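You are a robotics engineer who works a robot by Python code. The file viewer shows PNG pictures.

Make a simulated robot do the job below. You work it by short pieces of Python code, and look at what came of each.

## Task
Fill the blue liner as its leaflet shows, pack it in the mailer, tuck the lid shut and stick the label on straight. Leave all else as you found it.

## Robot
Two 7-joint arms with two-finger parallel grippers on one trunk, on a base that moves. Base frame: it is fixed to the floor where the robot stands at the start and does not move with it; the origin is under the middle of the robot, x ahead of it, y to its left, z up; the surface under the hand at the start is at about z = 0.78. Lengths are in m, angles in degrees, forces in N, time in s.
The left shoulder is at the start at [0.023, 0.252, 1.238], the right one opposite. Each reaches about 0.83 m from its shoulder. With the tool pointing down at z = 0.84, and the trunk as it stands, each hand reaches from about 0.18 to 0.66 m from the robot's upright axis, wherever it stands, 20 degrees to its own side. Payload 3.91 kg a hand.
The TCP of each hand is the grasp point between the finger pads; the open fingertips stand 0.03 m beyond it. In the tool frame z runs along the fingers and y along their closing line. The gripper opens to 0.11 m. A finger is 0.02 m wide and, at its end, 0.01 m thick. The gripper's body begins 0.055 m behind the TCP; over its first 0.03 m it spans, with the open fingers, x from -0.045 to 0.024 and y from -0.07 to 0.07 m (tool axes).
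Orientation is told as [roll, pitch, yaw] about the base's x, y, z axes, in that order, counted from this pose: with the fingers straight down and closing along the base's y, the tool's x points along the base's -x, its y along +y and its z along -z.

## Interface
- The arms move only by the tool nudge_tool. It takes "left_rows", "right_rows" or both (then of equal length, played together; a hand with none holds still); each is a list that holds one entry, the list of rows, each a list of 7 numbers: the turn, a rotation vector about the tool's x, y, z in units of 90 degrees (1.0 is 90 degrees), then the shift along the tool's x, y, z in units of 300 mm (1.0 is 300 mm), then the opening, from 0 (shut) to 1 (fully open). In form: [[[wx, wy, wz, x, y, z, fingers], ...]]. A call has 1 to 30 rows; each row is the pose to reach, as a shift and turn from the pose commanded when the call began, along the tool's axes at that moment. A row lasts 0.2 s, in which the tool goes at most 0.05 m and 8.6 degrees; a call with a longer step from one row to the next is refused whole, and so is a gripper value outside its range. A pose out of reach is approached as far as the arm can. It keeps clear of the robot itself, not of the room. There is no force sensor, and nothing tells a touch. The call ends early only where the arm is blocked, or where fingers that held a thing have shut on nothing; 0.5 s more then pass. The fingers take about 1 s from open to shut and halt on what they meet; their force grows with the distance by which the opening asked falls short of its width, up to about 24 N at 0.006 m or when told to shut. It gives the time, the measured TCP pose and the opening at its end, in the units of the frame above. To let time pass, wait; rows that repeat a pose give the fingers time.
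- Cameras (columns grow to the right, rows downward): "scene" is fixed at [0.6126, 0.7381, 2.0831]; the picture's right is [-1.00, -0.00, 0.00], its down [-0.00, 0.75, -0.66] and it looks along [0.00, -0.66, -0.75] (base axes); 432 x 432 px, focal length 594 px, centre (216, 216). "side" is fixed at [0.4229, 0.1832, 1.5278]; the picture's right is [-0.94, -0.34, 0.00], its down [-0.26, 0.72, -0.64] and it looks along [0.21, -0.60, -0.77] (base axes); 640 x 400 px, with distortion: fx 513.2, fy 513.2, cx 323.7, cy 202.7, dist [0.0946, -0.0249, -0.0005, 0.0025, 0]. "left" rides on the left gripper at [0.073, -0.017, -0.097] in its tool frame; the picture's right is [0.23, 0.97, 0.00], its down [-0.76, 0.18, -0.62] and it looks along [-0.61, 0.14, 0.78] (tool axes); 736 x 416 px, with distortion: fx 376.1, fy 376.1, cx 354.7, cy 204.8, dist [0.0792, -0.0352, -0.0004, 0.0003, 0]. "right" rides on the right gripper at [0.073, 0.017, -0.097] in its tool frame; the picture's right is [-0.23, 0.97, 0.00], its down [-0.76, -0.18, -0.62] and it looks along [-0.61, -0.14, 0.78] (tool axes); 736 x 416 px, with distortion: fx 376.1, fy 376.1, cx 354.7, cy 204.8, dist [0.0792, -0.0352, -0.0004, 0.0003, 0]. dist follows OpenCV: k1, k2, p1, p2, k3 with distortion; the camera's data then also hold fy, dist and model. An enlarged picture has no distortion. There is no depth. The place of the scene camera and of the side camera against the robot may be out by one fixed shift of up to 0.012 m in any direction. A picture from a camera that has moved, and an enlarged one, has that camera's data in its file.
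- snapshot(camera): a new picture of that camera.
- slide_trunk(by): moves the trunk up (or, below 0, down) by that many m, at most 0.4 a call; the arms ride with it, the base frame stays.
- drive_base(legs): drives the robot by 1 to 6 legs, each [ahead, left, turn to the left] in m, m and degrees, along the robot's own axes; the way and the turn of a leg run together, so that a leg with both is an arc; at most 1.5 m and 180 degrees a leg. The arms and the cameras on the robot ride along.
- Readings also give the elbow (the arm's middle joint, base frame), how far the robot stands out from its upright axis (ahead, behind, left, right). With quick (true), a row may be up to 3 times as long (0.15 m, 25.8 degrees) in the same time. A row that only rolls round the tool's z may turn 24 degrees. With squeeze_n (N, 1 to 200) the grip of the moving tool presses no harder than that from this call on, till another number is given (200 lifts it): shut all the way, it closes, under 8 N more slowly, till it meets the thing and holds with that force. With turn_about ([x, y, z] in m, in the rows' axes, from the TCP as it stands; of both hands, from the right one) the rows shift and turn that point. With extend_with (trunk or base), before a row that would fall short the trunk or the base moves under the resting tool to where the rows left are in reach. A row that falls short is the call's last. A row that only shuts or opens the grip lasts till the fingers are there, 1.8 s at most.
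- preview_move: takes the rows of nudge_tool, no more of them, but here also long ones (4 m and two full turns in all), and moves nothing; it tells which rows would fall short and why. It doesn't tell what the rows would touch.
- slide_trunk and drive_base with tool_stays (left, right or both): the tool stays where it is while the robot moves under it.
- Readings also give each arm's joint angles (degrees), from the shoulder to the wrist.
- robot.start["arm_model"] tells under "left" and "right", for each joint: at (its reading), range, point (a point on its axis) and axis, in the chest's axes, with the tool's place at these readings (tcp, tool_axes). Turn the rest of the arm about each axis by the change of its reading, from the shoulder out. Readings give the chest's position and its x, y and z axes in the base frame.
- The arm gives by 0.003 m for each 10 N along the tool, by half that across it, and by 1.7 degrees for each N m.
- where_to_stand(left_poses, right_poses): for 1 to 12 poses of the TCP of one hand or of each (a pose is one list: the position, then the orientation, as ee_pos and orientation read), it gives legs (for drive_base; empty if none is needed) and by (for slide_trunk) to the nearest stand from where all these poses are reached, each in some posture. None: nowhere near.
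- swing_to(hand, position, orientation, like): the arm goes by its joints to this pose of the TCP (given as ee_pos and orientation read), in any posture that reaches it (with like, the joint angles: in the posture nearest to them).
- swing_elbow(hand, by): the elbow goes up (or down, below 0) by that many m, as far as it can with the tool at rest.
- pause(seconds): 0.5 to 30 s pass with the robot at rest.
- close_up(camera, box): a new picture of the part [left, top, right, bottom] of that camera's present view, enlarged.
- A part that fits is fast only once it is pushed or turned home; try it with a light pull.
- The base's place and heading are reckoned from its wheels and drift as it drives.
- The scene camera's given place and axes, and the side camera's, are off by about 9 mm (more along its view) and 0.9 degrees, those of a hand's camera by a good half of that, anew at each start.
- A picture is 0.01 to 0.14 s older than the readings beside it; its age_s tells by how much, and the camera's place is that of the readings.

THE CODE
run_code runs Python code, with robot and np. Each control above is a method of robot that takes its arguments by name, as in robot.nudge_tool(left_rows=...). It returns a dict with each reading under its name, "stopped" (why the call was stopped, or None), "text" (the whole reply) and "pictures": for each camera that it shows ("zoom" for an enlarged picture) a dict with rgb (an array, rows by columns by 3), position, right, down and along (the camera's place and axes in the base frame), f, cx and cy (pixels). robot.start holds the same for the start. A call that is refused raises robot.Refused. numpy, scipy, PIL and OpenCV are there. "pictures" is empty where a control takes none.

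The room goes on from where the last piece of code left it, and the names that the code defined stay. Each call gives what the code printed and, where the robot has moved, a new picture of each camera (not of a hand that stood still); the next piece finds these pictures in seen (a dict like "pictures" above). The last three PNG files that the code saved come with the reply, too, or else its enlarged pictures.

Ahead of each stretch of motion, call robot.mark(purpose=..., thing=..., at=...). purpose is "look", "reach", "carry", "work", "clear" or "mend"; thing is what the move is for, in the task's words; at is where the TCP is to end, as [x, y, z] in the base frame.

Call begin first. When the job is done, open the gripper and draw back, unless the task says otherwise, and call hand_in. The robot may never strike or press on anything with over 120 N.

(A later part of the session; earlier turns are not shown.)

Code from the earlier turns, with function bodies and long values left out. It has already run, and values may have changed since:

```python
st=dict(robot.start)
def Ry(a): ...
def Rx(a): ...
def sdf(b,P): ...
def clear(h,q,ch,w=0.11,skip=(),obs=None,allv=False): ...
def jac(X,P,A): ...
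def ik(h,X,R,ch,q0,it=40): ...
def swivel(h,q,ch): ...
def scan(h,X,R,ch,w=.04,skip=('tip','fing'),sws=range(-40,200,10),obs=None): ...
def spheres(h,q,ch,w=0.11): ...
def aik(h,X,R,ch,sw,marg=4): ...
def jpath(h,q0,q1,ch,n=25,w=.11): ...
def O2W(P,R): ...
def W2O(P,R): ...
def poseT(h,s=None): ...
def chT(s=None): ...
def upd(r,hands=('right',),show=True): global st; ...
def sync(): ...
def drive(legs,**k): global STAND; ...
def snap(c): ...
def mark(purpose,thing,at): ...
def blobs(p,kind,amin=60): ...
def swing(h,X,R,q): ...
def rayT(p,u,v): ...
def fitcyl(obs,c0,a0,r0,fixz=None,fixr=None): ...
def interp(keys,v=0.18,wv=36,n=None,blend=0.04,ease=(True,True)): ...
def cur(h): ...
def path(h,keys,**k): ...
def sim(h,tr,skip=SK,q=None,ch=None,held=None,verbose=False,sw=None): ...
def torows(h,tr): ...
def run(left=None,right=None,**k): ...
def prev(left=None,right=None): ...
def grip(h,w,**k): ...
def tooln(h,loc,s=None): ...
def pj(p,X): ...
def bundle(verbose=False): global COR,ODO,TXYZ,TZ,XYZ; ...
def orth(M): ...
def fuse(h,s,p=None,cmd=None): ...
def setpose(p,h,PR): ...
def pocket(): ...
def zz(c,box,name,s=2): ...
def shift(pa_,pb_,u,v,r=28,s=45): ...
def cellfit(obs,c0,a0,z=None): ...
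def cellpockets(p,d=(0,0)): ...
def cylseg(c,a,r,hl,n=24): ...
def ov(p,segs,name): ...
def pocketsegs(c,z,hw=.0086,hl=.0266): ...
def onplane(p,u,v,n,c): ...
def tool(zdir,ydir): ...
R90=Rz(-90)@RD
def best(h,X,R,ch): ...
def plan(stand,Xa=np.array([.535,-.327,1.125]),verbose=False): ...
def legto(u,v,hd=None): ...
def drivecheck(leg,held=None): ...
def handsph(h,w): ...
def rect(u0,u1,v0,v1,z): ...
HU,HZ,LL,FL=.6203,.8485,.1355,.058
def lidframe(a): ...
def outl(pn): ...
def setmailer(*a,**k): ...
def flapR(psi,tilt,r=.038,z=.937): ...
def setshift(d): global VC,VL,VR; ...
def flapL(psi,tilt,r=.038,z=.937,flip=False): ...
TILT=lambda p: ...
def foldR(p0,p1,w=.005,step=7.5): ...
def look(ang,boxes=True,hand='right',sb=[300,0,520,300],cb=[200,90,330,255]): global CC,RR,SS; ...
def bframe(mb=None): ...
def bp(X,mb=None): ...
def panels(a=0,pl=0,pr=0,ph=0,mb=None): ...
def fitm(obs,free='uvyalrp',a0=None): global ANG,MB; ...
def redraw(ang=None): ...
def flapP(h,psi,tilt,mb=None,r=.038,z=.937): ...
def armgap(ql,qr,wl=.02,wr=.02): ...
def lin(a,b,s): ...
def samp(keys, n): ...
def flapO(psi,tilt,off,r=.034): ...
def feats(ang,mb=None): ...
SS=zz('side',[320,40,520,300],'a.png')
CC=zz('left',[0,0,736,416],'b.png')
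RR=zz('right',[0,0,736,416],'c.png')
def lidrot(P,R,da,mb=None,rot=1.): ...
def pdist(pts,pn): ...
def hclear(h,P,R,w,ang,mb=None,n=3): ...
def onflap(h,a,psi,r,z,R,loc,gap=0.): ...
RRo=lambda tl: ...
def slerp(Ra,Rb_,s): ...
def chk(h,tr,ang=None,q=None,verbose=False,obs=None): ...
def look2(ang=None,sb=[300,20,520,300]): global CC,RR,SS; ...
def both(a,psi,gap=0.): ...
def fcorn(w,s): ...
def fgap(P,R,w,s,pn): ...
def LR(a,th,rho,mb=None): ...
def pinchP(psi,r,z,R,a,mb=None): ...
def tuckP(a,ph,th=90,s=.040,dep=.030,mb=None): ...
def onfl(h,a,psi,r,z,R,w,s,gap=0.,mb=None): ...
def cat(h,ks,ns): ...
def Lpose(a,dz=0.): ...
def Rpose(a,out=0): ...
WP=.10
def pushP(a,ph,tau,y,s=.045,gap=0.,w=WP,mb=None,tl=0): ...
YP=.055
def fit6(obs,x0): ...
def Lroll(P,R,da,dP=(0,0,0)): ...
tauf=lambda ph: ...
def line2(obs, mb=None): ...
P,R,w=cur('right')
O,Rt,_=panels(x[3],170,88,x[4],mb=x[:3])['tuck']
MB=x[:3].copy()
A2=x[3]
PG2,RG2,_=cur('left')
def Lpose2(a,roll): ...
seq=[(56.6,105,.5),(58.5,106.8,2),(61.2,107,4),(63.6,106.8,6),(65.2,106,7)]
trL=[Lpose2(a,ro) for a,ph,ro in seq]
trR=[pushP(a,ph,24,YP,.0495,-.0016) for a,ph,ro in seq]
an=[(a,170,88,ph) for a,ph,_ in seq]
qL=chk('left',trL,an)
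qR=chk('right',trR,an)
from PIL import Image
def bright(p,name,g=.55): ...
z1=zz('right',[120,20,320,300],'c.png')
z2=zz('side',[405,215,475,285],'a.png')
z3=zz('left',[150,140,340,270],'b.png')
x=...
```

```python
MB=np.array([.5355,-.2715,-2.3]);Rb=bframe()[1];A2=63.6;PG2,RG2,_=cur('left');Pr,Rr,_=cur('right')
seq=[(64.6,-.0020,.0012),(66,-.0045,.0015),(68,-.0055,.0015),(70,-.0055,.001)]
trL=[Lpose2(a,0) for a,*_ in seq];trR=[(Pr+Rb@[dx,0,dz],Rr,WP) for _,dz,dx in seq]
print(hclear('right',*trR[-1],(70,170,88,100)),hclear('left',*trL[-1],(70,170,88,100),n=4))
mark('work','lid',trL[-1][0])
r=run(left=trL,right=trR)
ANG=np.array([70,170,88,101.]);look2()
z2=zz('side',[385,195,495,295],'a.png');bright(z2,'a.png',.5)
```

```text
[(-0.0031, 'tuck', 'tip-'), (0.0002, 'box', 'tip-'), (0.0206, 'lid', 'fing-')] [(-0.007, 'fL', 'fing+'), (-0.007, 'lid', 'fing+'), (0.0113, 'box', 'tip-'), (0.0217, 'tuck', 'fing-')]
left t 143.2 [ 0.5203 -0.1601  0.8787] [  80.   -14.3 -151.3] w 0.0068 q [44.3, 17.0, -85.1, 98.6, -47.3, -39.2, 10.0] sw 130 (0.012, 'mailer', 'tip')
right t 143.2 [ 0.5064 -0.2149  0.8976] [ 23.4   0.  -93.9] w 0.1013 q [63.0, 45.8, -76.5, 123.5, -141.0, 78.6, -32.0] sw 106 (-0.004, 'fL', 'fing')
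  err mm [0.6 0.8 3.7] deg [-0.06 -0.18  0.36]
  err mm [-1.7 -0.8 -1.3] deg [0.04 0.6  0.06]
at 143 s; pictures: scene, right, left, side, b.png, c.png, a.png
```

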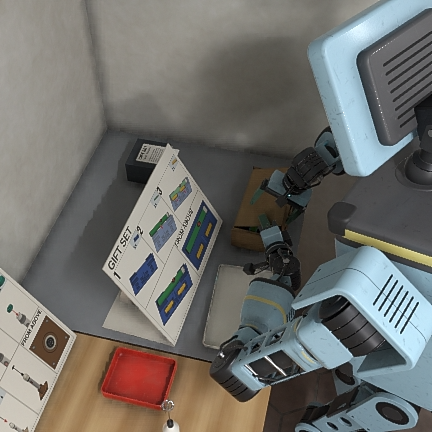

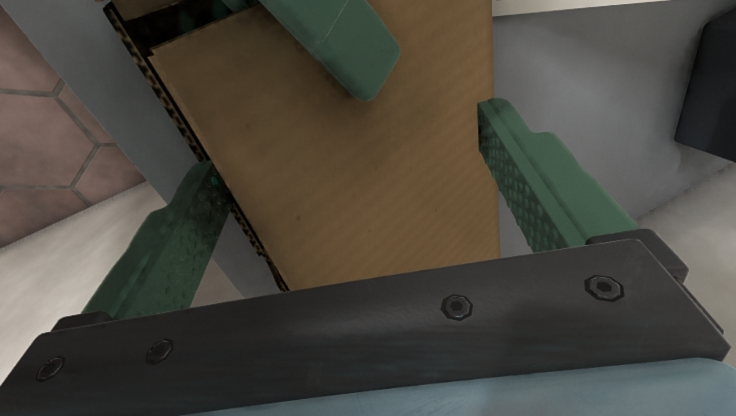

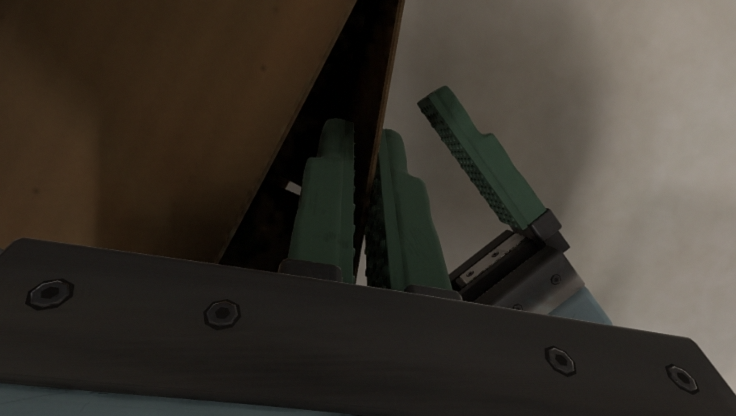

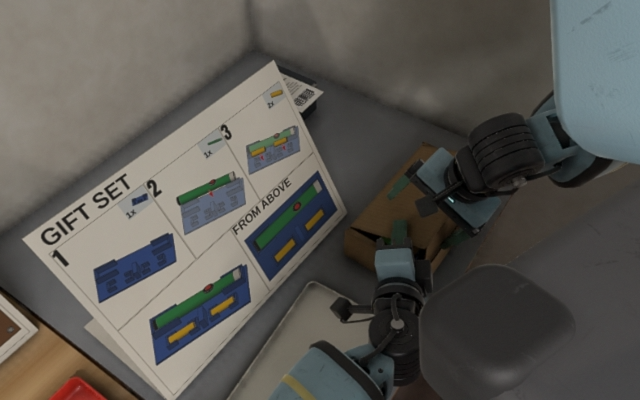

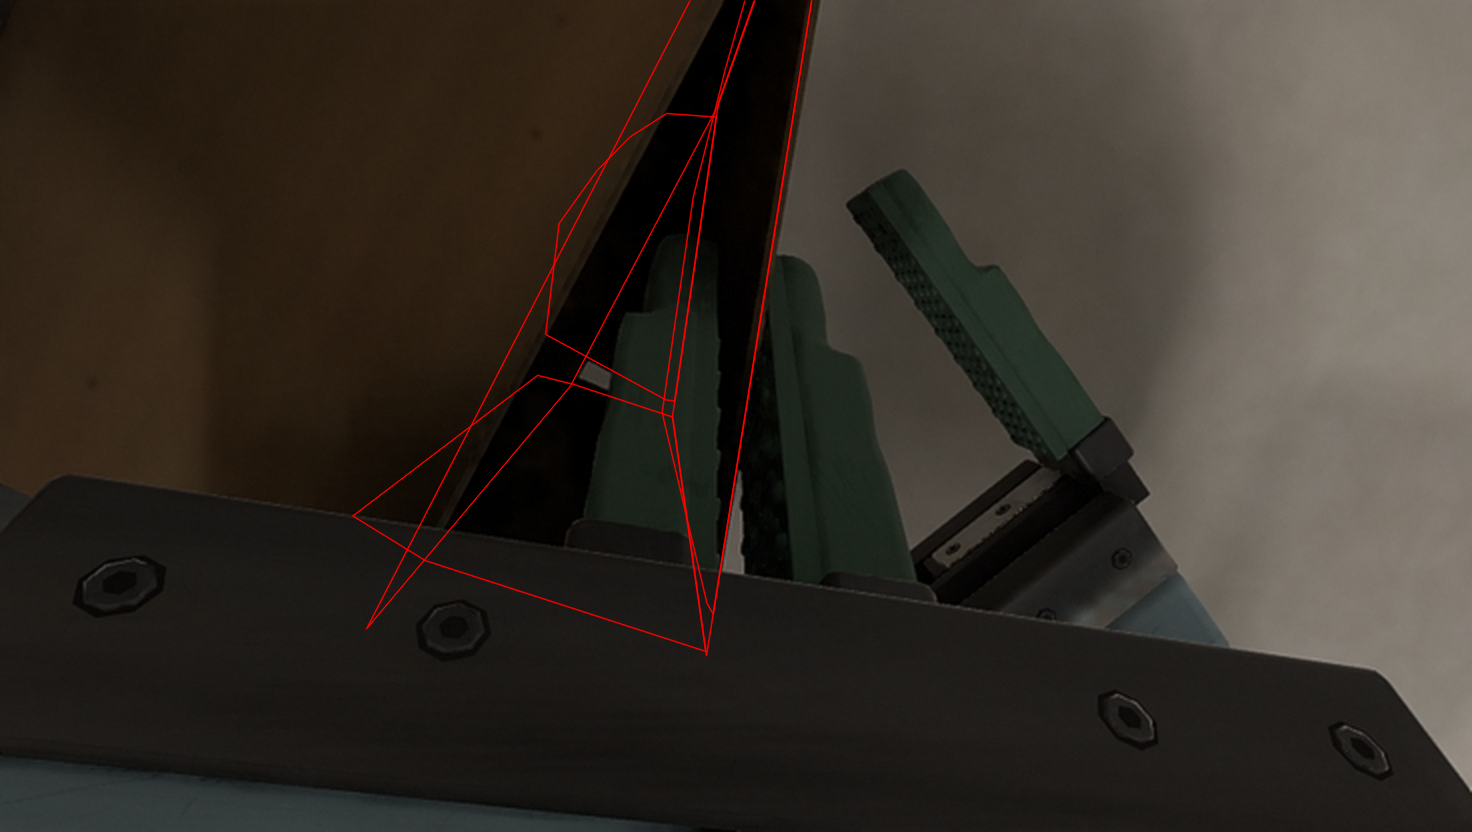

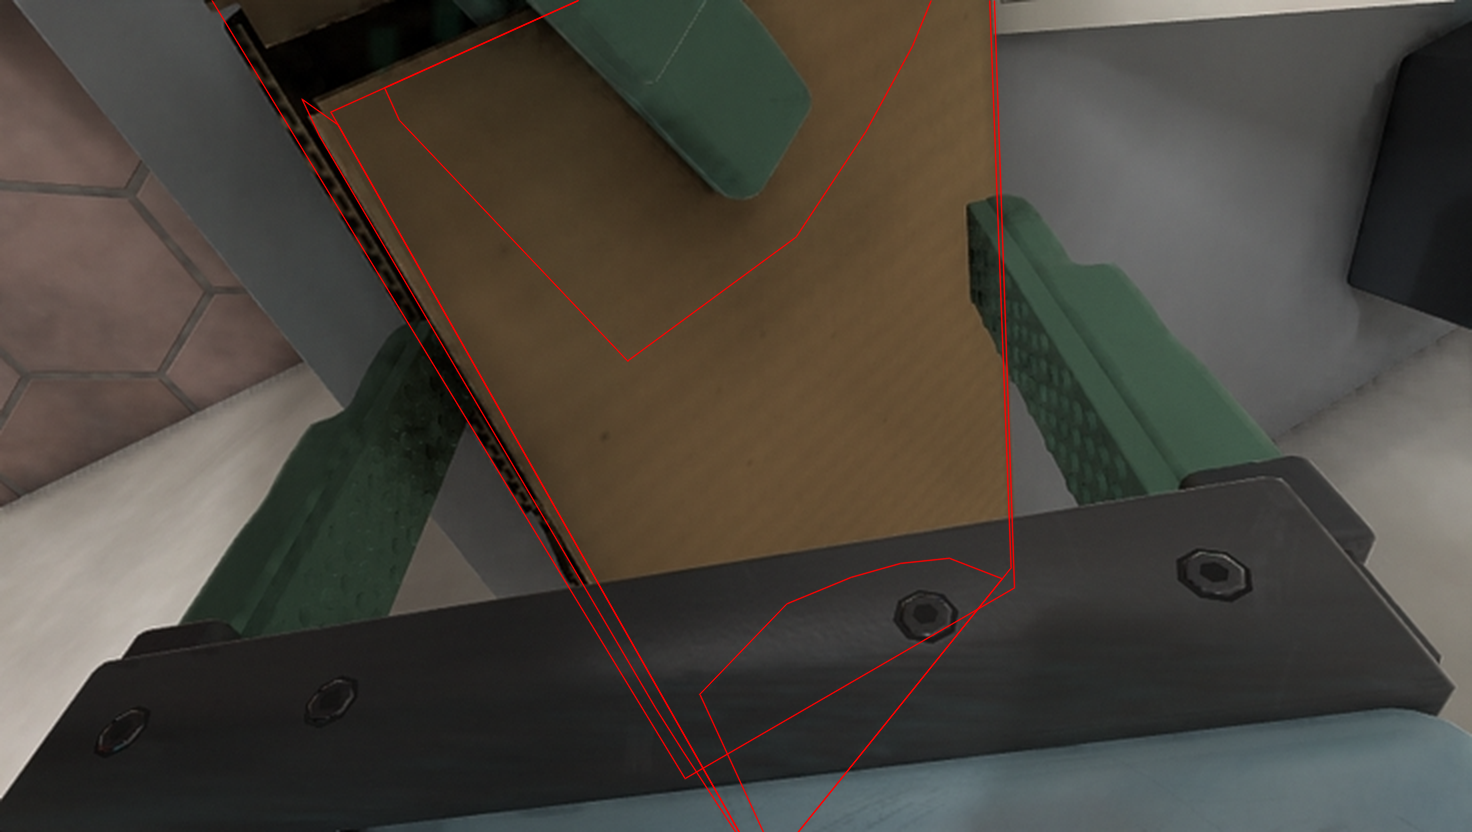

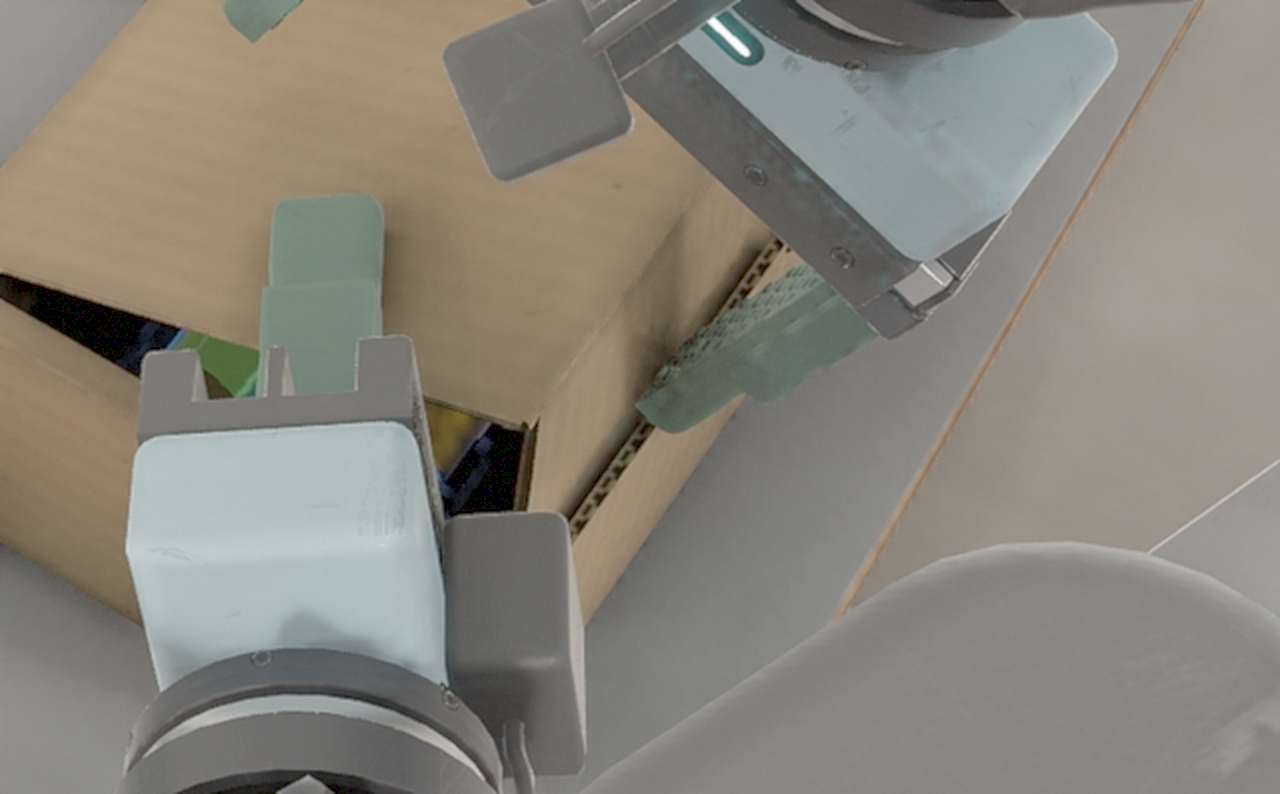

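```python
x=fit6([('hL-crL',CC,813,20),('hL-crL',CC,727,540),('crL',RR,313,110),
('crL-crR',RR,340,150),('crL-crR',RR,590,570),('hL-hR',RR,996,40),('hL-hR',RR,1010,500),('FLt-FRt',RR,232,30),('FLt-FRt',RR,570,580),('BLt',SS,458,592),('BLb',SS,453,661)],[*MB,70,101,0])
redraw([x[3],170,88,101])
def lidP(a,y,z,R,w,s=1,gap=0.,mb=None):
    O,Rl,_=panels(a,90,90,90,mb=mb)['lid'];P=O+Rl@[0,y,z]-R@[0,s*w/2,.03];c=fcorn(w,s)[:4]@R.T
    return P+Rl[:,0]*(.0015+gap-((c+P-O)@Rl[:,0]).min()),R,w
Pr,Rr,_=cur('right');Rh=Rb@Ry(-14)@R90
K=lidP(69.5,.050,.082,Rh,WP)
trR=path('right',[(Pr+Rb@[-.012,0,.004],slerp(Rr,Rh,.2),WP),(K[0]+[0,0,.005],Rh,WP),K],v=.06)
ql=np.array(st['left_joint angles'],float);qR=chk('right',trR,(69.5,170,88,101),verbose=True);print([armgap(ql,q,.024,WP) for q in qR][-1]);prev(right=trR)
```

```text
u v yaw a ph pitch [  0.5364  -0.271   -2.1017  70.0479 101.       0.5998] [0.2 0.3 0.9 0.5 0.4 0.3 0.6 0.5 1.  0.6 0.3]
0 [ 0.507 -0.214  0.899] [  63.   46.  -77.  124. -142.   78.  -32.] 106 (-0.0009, 'tuck', 'tip-') (0.036, 'wallR', 'elb') 0
1 [ 0.499 -0.214  0.902] [  63.   46.  -76.  125. -140.   80.  -32.] 105 (0.008, 'box', 'tip-') (0.034, 'wallR', 'elb') 0
2 [ 0.489 -0.215  0.902] [  64.   47.  -76.  125. -137.   81.  -33.] 105 (0.0188, 'lid', 'tip+') (0.032, 'wallR', 'elb') 0
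3 [ 0.479 -0.218  0.901] [  64.   47.  -76.  125. -133.   83.  -34.] 105 (0.01, 'lid', 'tip+') (0.031, 'wallR', 'elb') 0
4 [ 0.475 -0.219  0.897] [  64.   48.  -77.  125. -131.   83.  -35.] 104 (0.003, 'lid', 'tip+') (0.03, 'wallR', 'elb') 0
5 [ 0.475 -0.219  0.896] [  64.   48.  -77.  125. -131.   83.  -35.] 104 (0.002, 'lid', 'tip+') (0.03, 'wallR', 'elb') 0
right 6 rows; hand (-0.0009, 'tuck', 'tip-') 0 room (0.03, 'wallR', 'elb') 4 q [  64.   48.  -77.  125. -131.   83.  -35.] sw 104
(np.float64(0.02), 'tip', 'fing')
every row is in reach
at 143 s; pictures: scene, side, a.png, b.png, c.png
```

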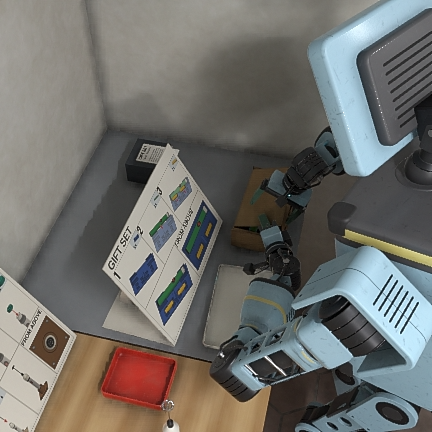

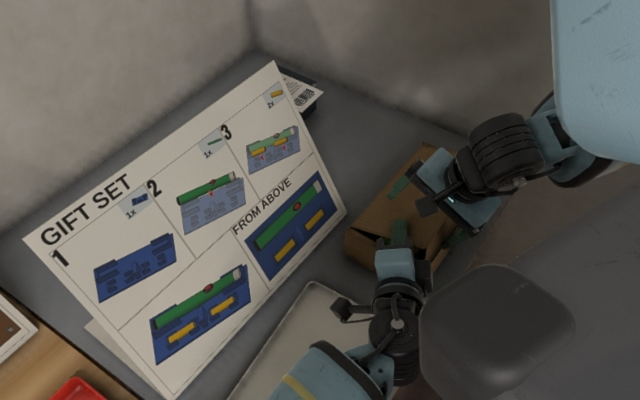

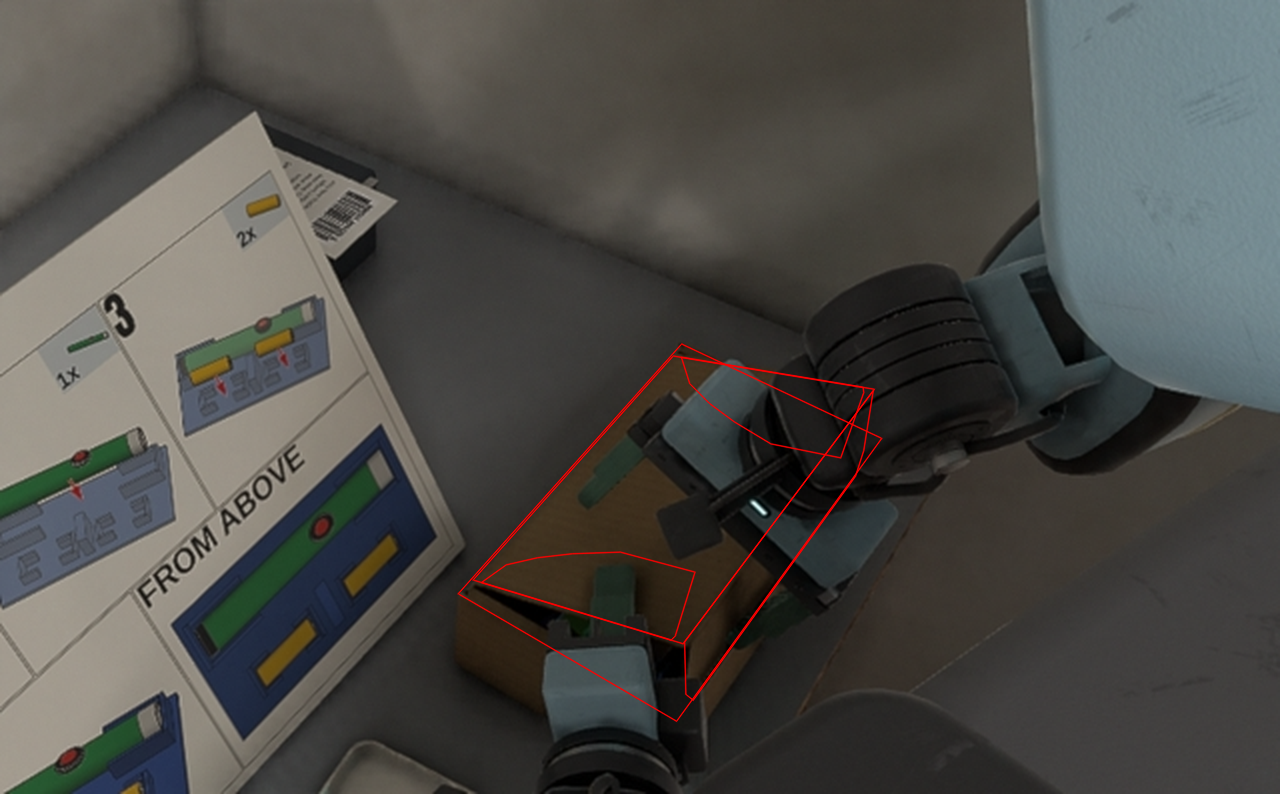

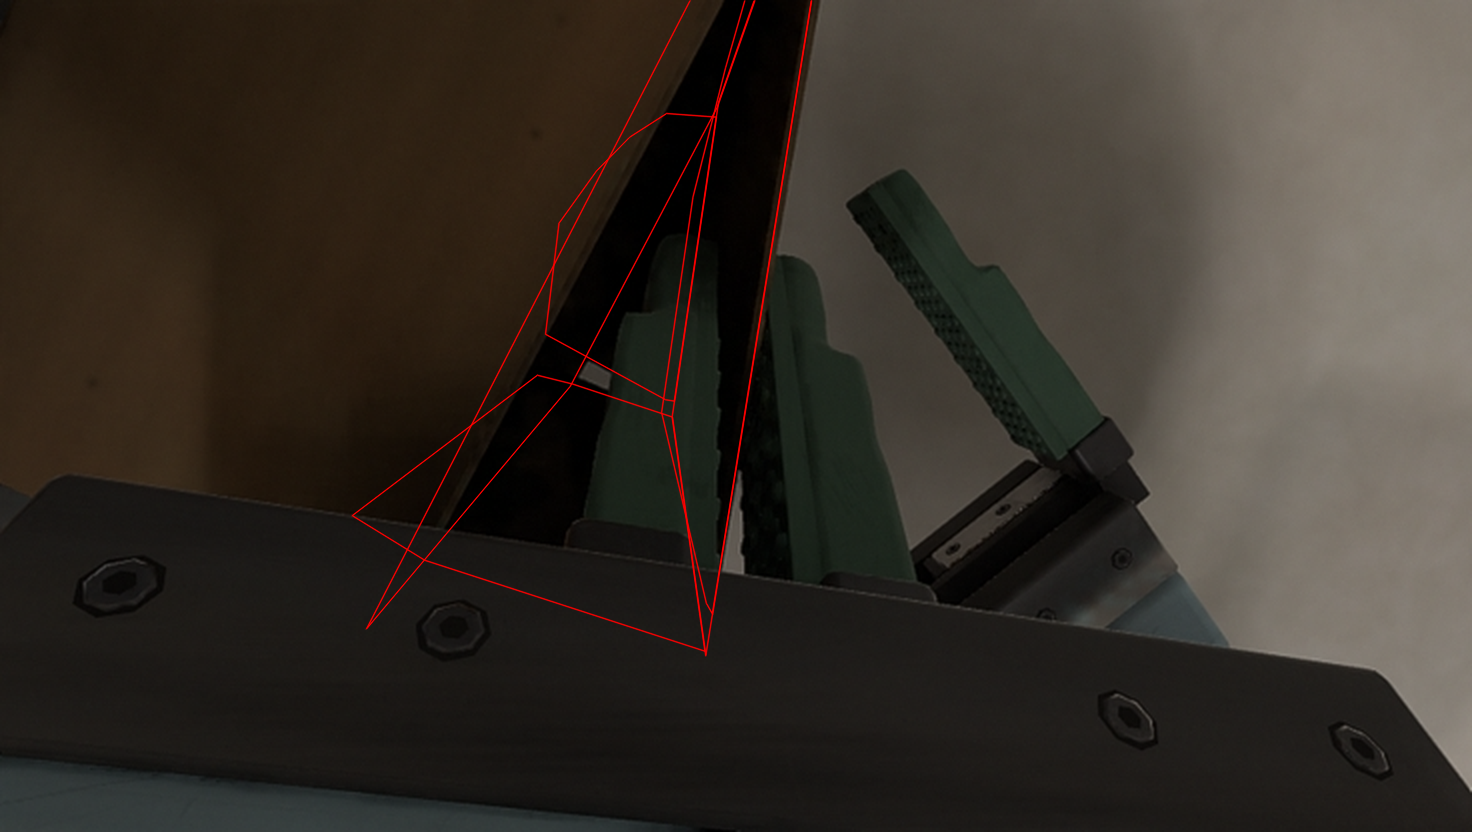

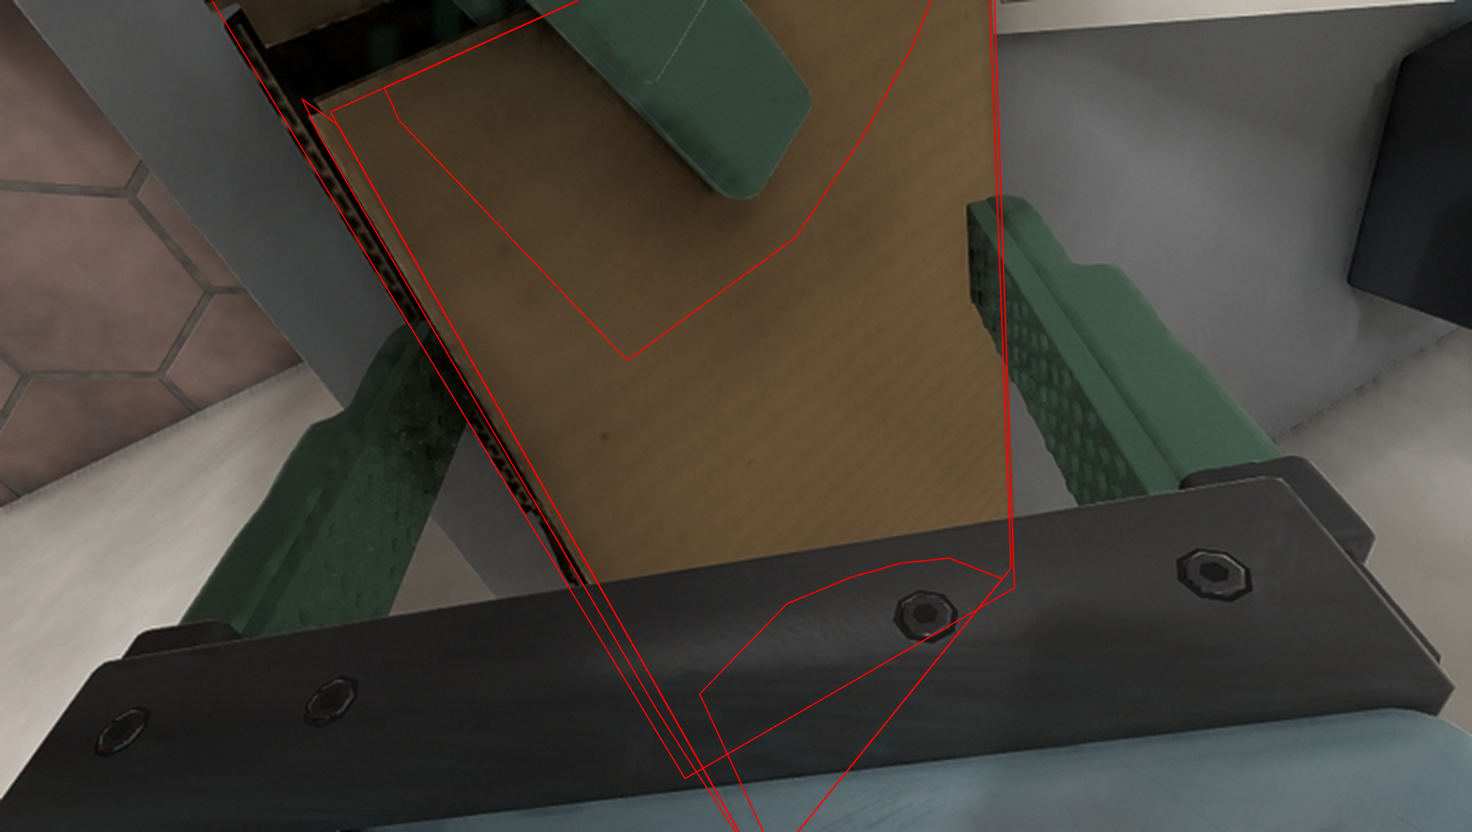

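```python
K=lidP(70.8,.050,.082,Rh,WP)
trR=path('right',[(Pr+Rb@[-.012,0,.004],slerp(Rr,Rh,.2),WP),(K[0]+[0,0,.006],Rh,WP),K],v=.06)
mark('work','lid',K[0]);r=run(right=trR)
Pl,Rl,_=cur('left');up=np.array([0,0,.002]);ey=Rb[:,1]
dirn=-Rl[:,2]*.6+ey*.4;dirn/=np.linalg.norm(dirn)
trL=[(Pl+up+dirn*d,Rl,.024) for d in(.0,.004,.010,.018,.027,.036,.045,.054,.06)]
print([hclear('left',*k,(70.5,90,88,101),n=5) for k in trL][0::4])
mark('clear','lid',trL[-1][0]);r=run(left=trL)
ANG=np.array([70.5,91,88,101.]);look2()
```

```text
right t 144.6 [ 0.4747 -0.2191  0.8927] [ 14.    0.  -92.4] w 0.1008 q [63.7, 47.5, -76.6, 124.3, -131.8, 82.8, -35.2] sw 104 (0.02, 'fL', 'carr')
  err mm [ 0.8 -0.1 -1.2] deg [ 0.   -0.   -0.09]
[[(-0.007, 'fL', 'fing-'), (0.0018, 'box', 'tip-'), (0.0068, 'lid', 'fing+'), (0.0199, 'tuck', 'fing-'), (0.1927, 'fR', 'tip+')], [(-0.0048, 'fL', 'tip-'), (0.0047, 'box', 'tip-'), (0.0073, 'lid', 'tip+'), (0.0271, 'tuck', 'fing-'), (0.2184, 'fR', 'tip+')], [(0.0179, 'box', 'tip-'), (0.0233, 'fL', 'tip-'), (0.0264, 'lid', 'tip+'), (0.0371, 'tuck', 'tip-'), (0.2498, 'fR', 'tip+')]]
left t 146.7 [ 0.5051 -0.1024  0.8834] [  79.8  -14.5 -151.4] w 0.0236 q [41.4, 26.2, -86.4, 109.6, -49.7, -41.6, 9.7] sw 129 (0.008, 'tall', 'elb')
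  err mm [0.3 0.8 0. ] deg [0.01 0.09 0.21]
at 147 s; pictures: scene, right, left, side, a.png, b.png, c.png
```

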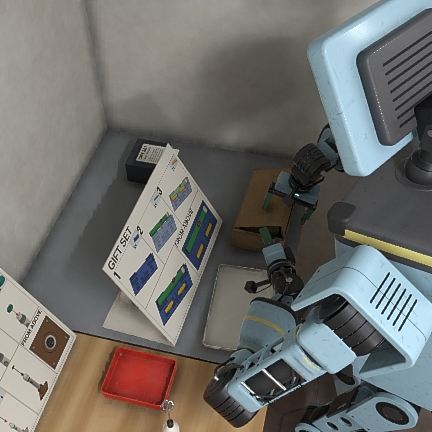

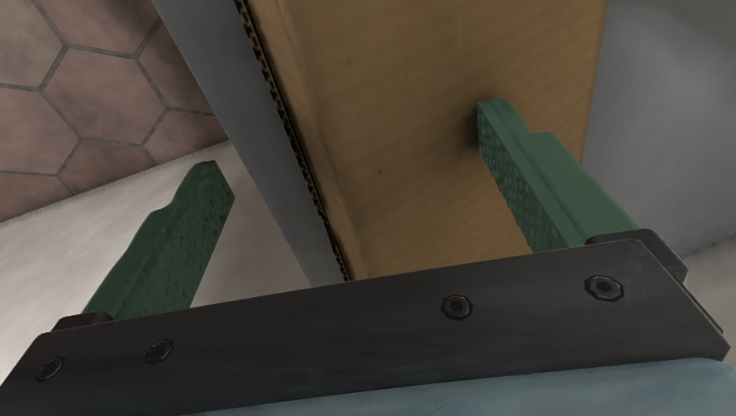

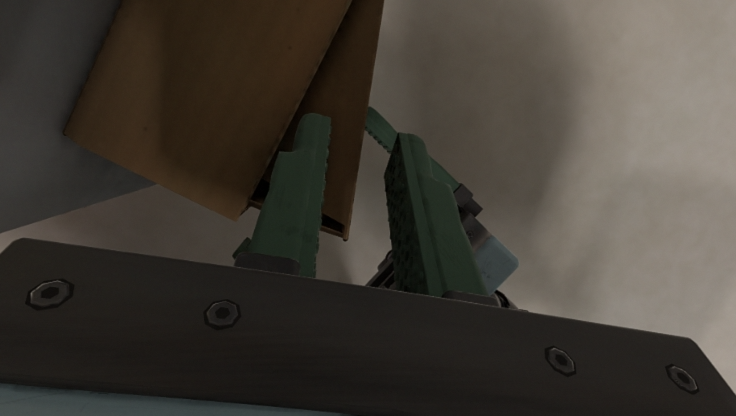

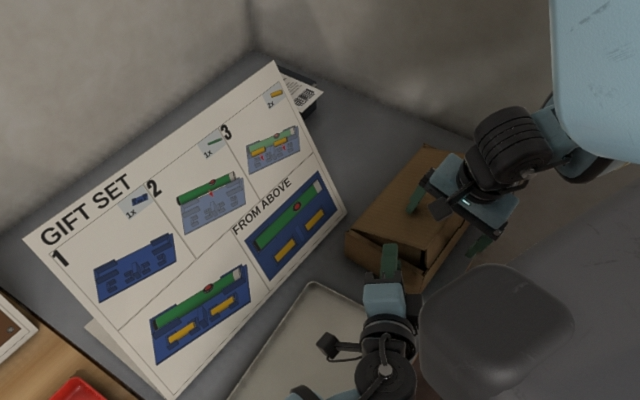

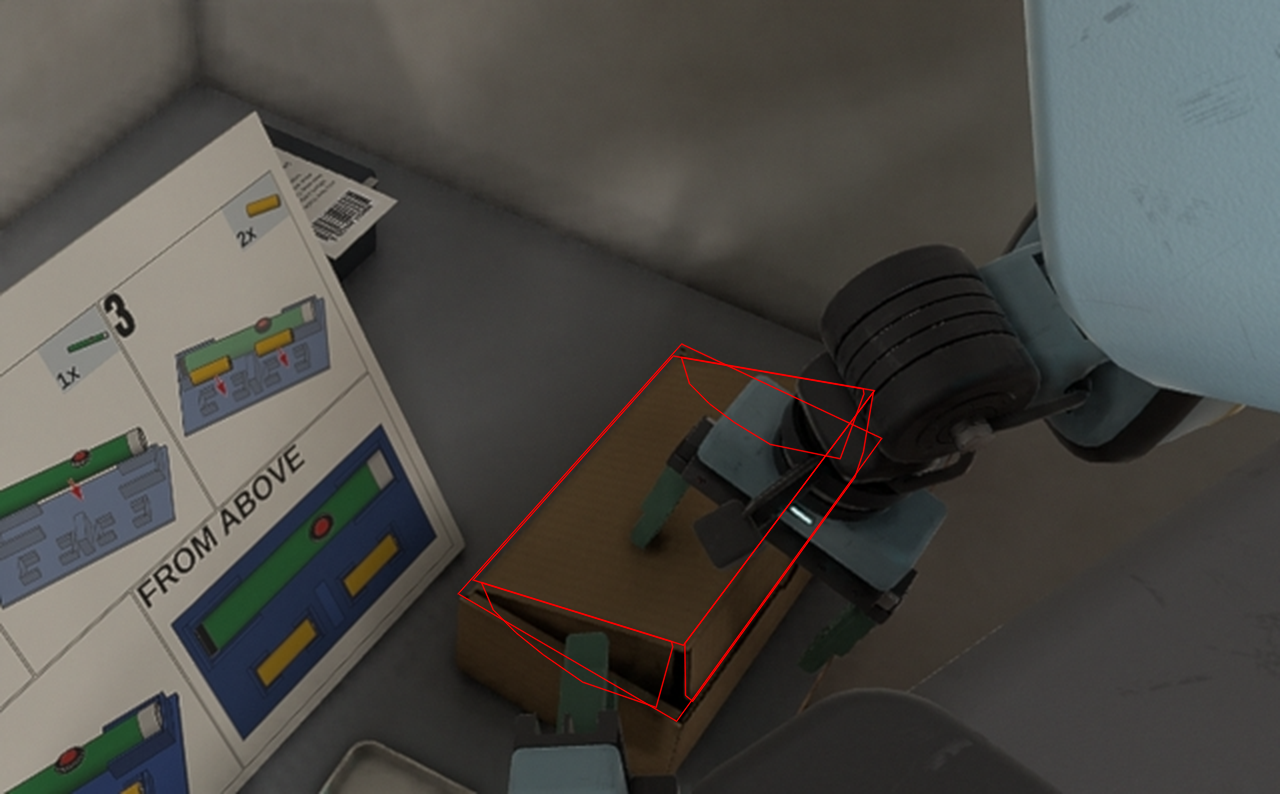

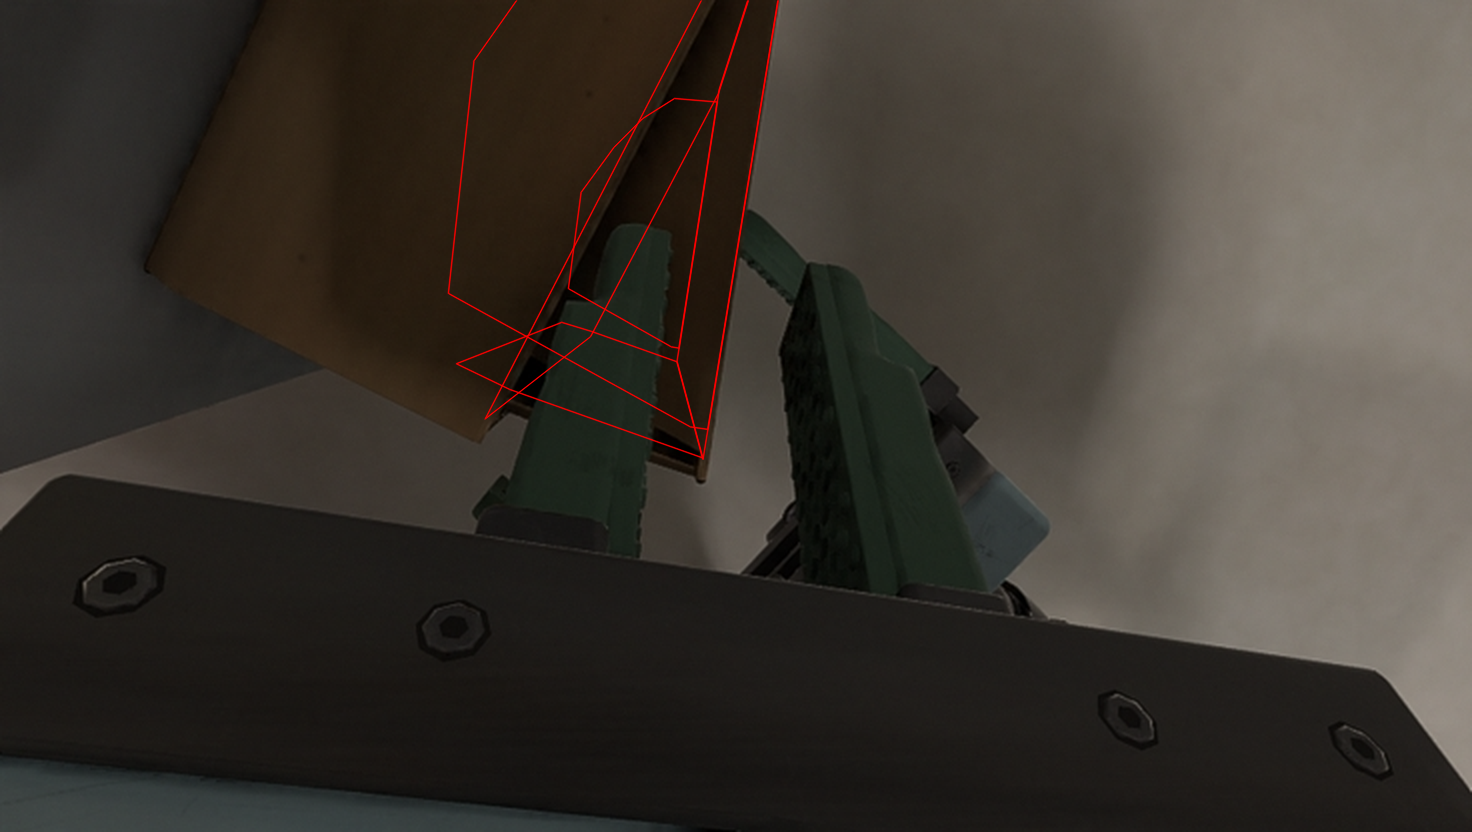

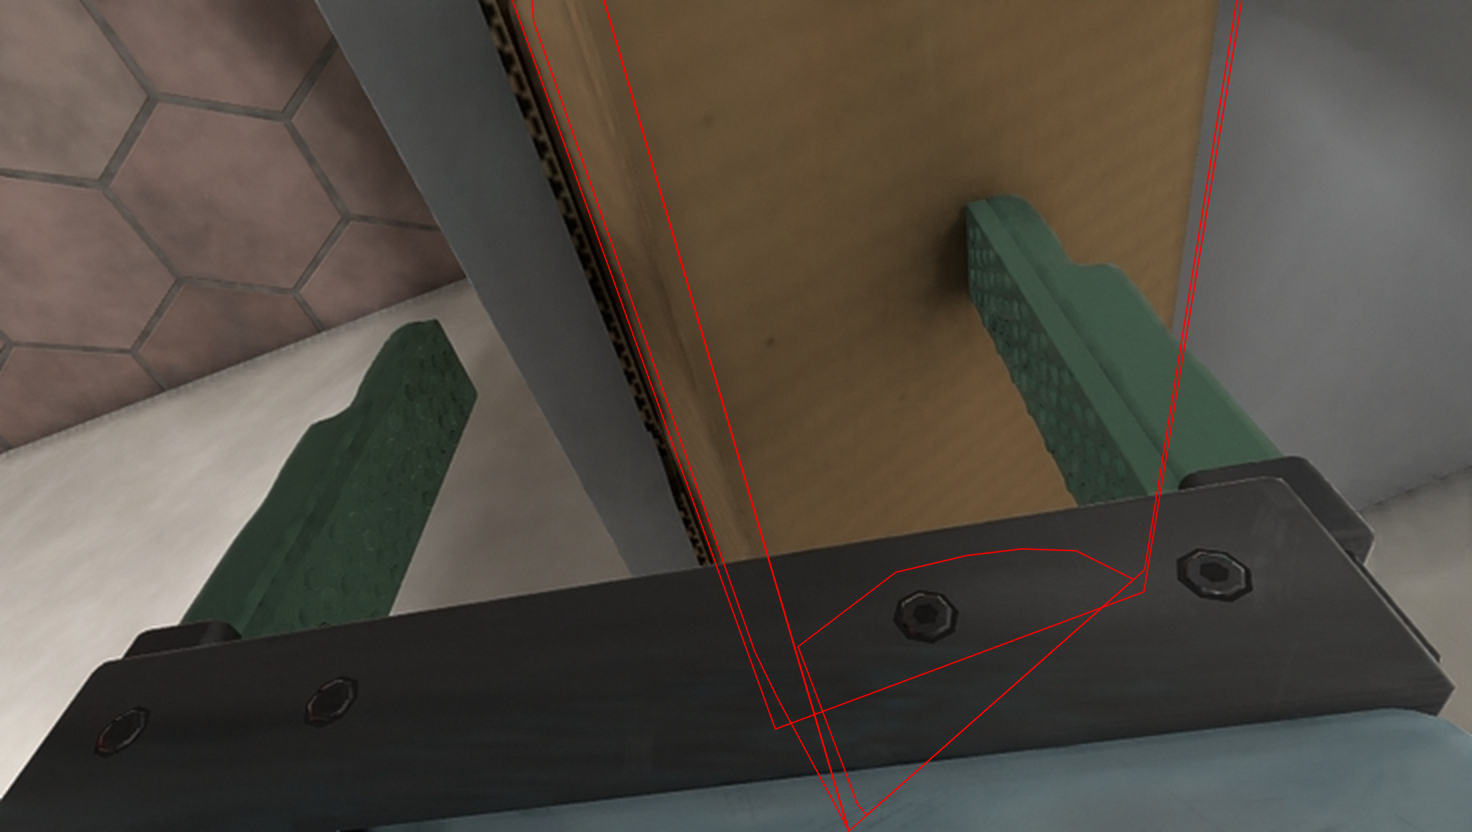

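```python
MB=np.array([.5330,-.2700,-2.0]);Rb=bframe()[1]
P,R,w=cur('right');O,Rl_,_=panels(70.8)['lid'];e=Rl_.T@(P+R@[0,w/2,.03]-O);print(e)
trR=[lidP(a,e[1],e[2],R,WP) for a in(72,75,79,83,86.5,89,91,92.5)]
mark('work','lid',trR[-1][0]);r=run(right=trR)
ANG=np.array([90,91,88,90.]);look2()
```

```text
[0.0024 0.0486 0.0793]
right t 148.5 [ 0.469  -0.2195  0.8648] [ 14.4   0.1 -92.3] w 0.1015 q [60.7, 47.6, -78.2, 122.5, -135.8, 79.3, -35.4] sw 104 (0.001, 'mailer', 'tip')
  err mm [ 0.3 -0.7  1.2] deg [ 0.08 -0.4   0.01]
at 149 s; pictures: scene, right, side, a.png, b.png, c.png
```

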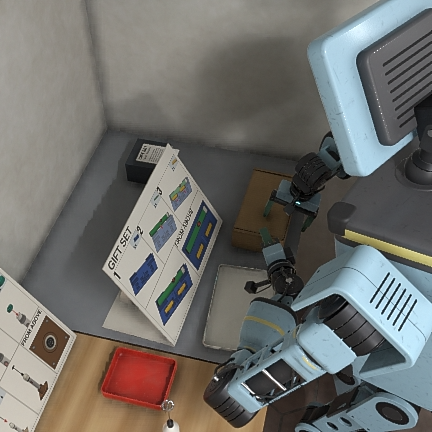

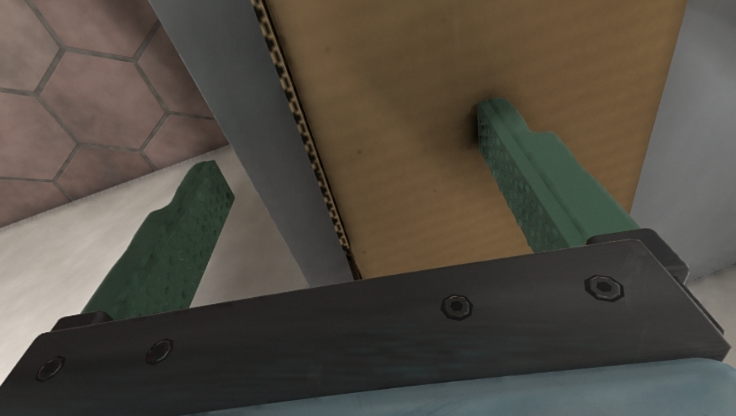

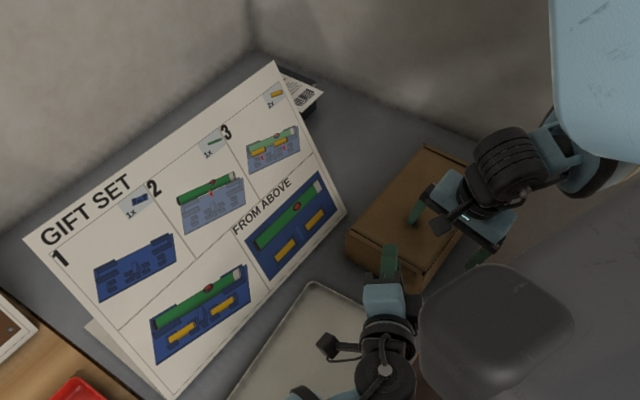

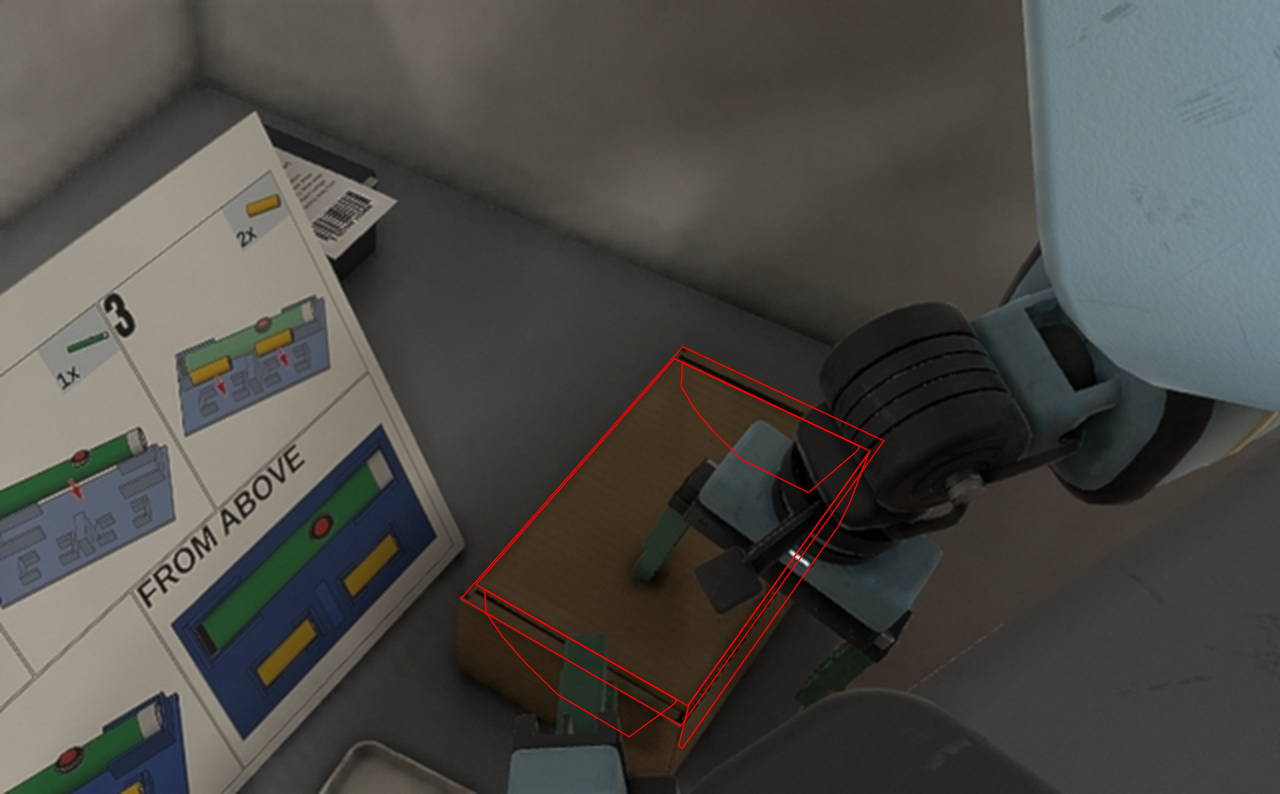

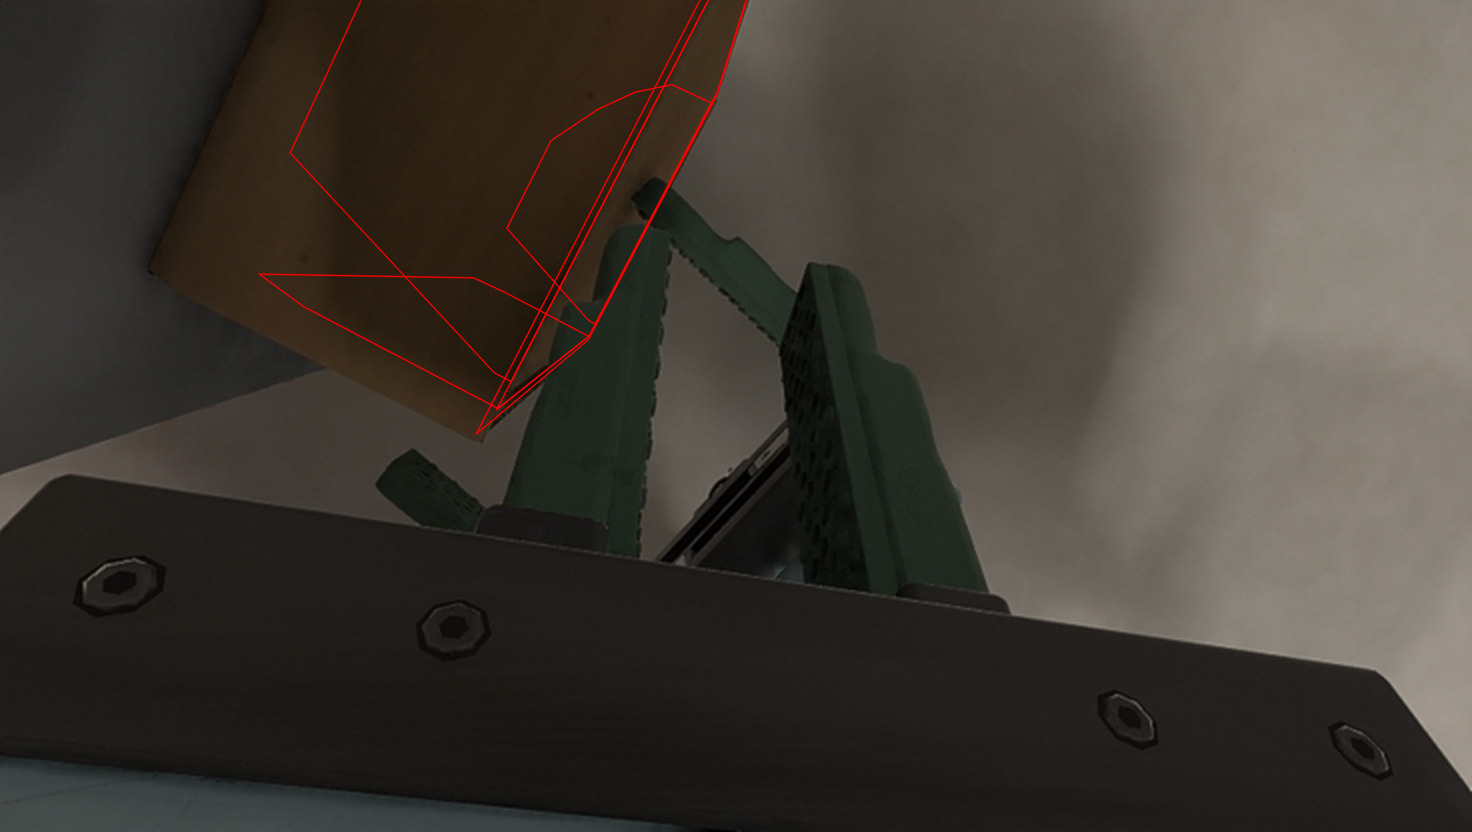

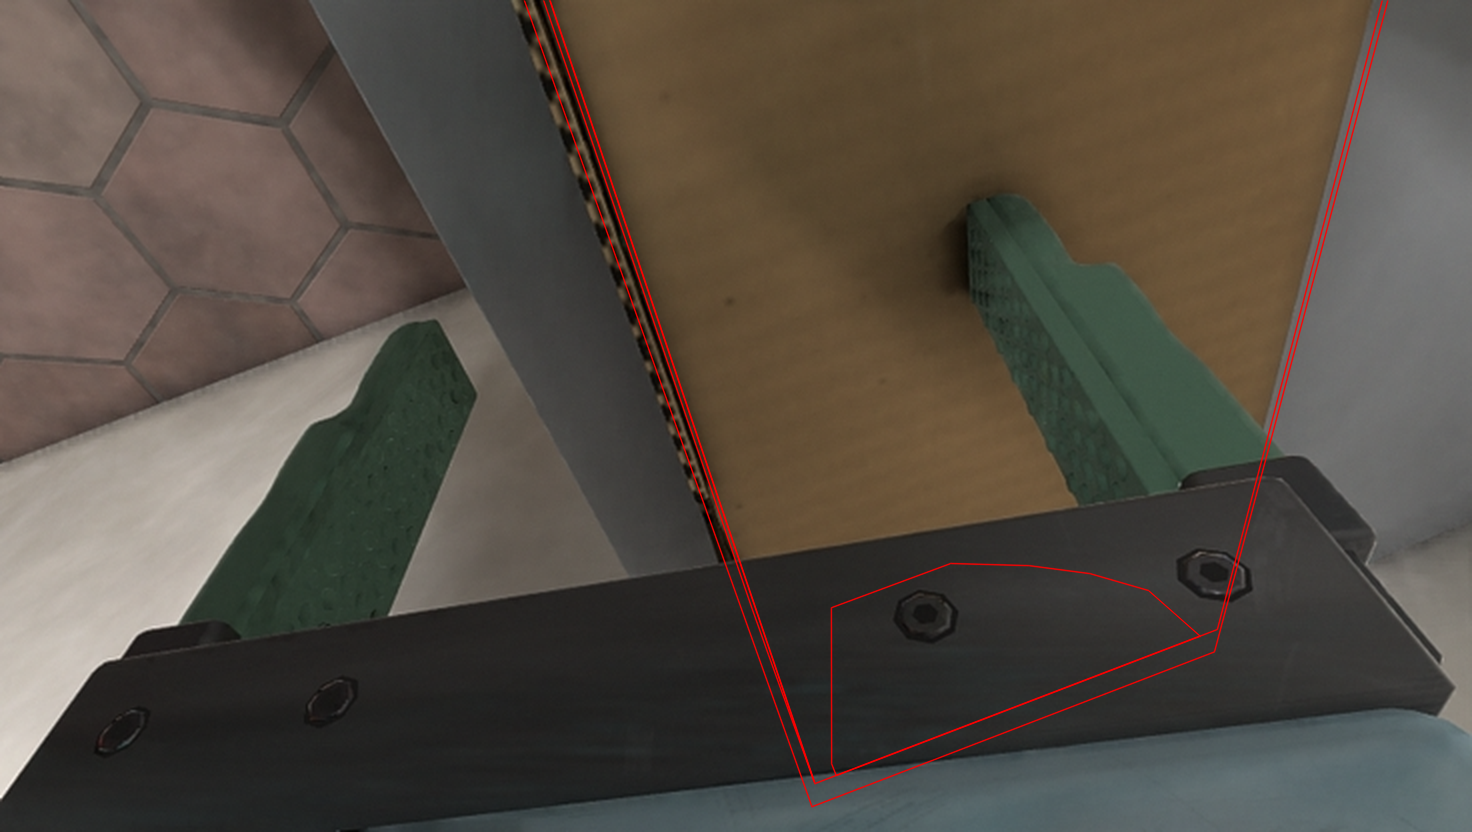

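```python
z1=zz('left',[225,130,315,230],'b.png');bright(z1,'b.png',.5)
z2=zz('side',[395,245,445,290],'a.png');bright(z2,'a.png',.5)
z3=zz('scene',[140,370,220,432],'c.png')
```

```text
at 149 s; pictures: b.png, a.png, c.png
```

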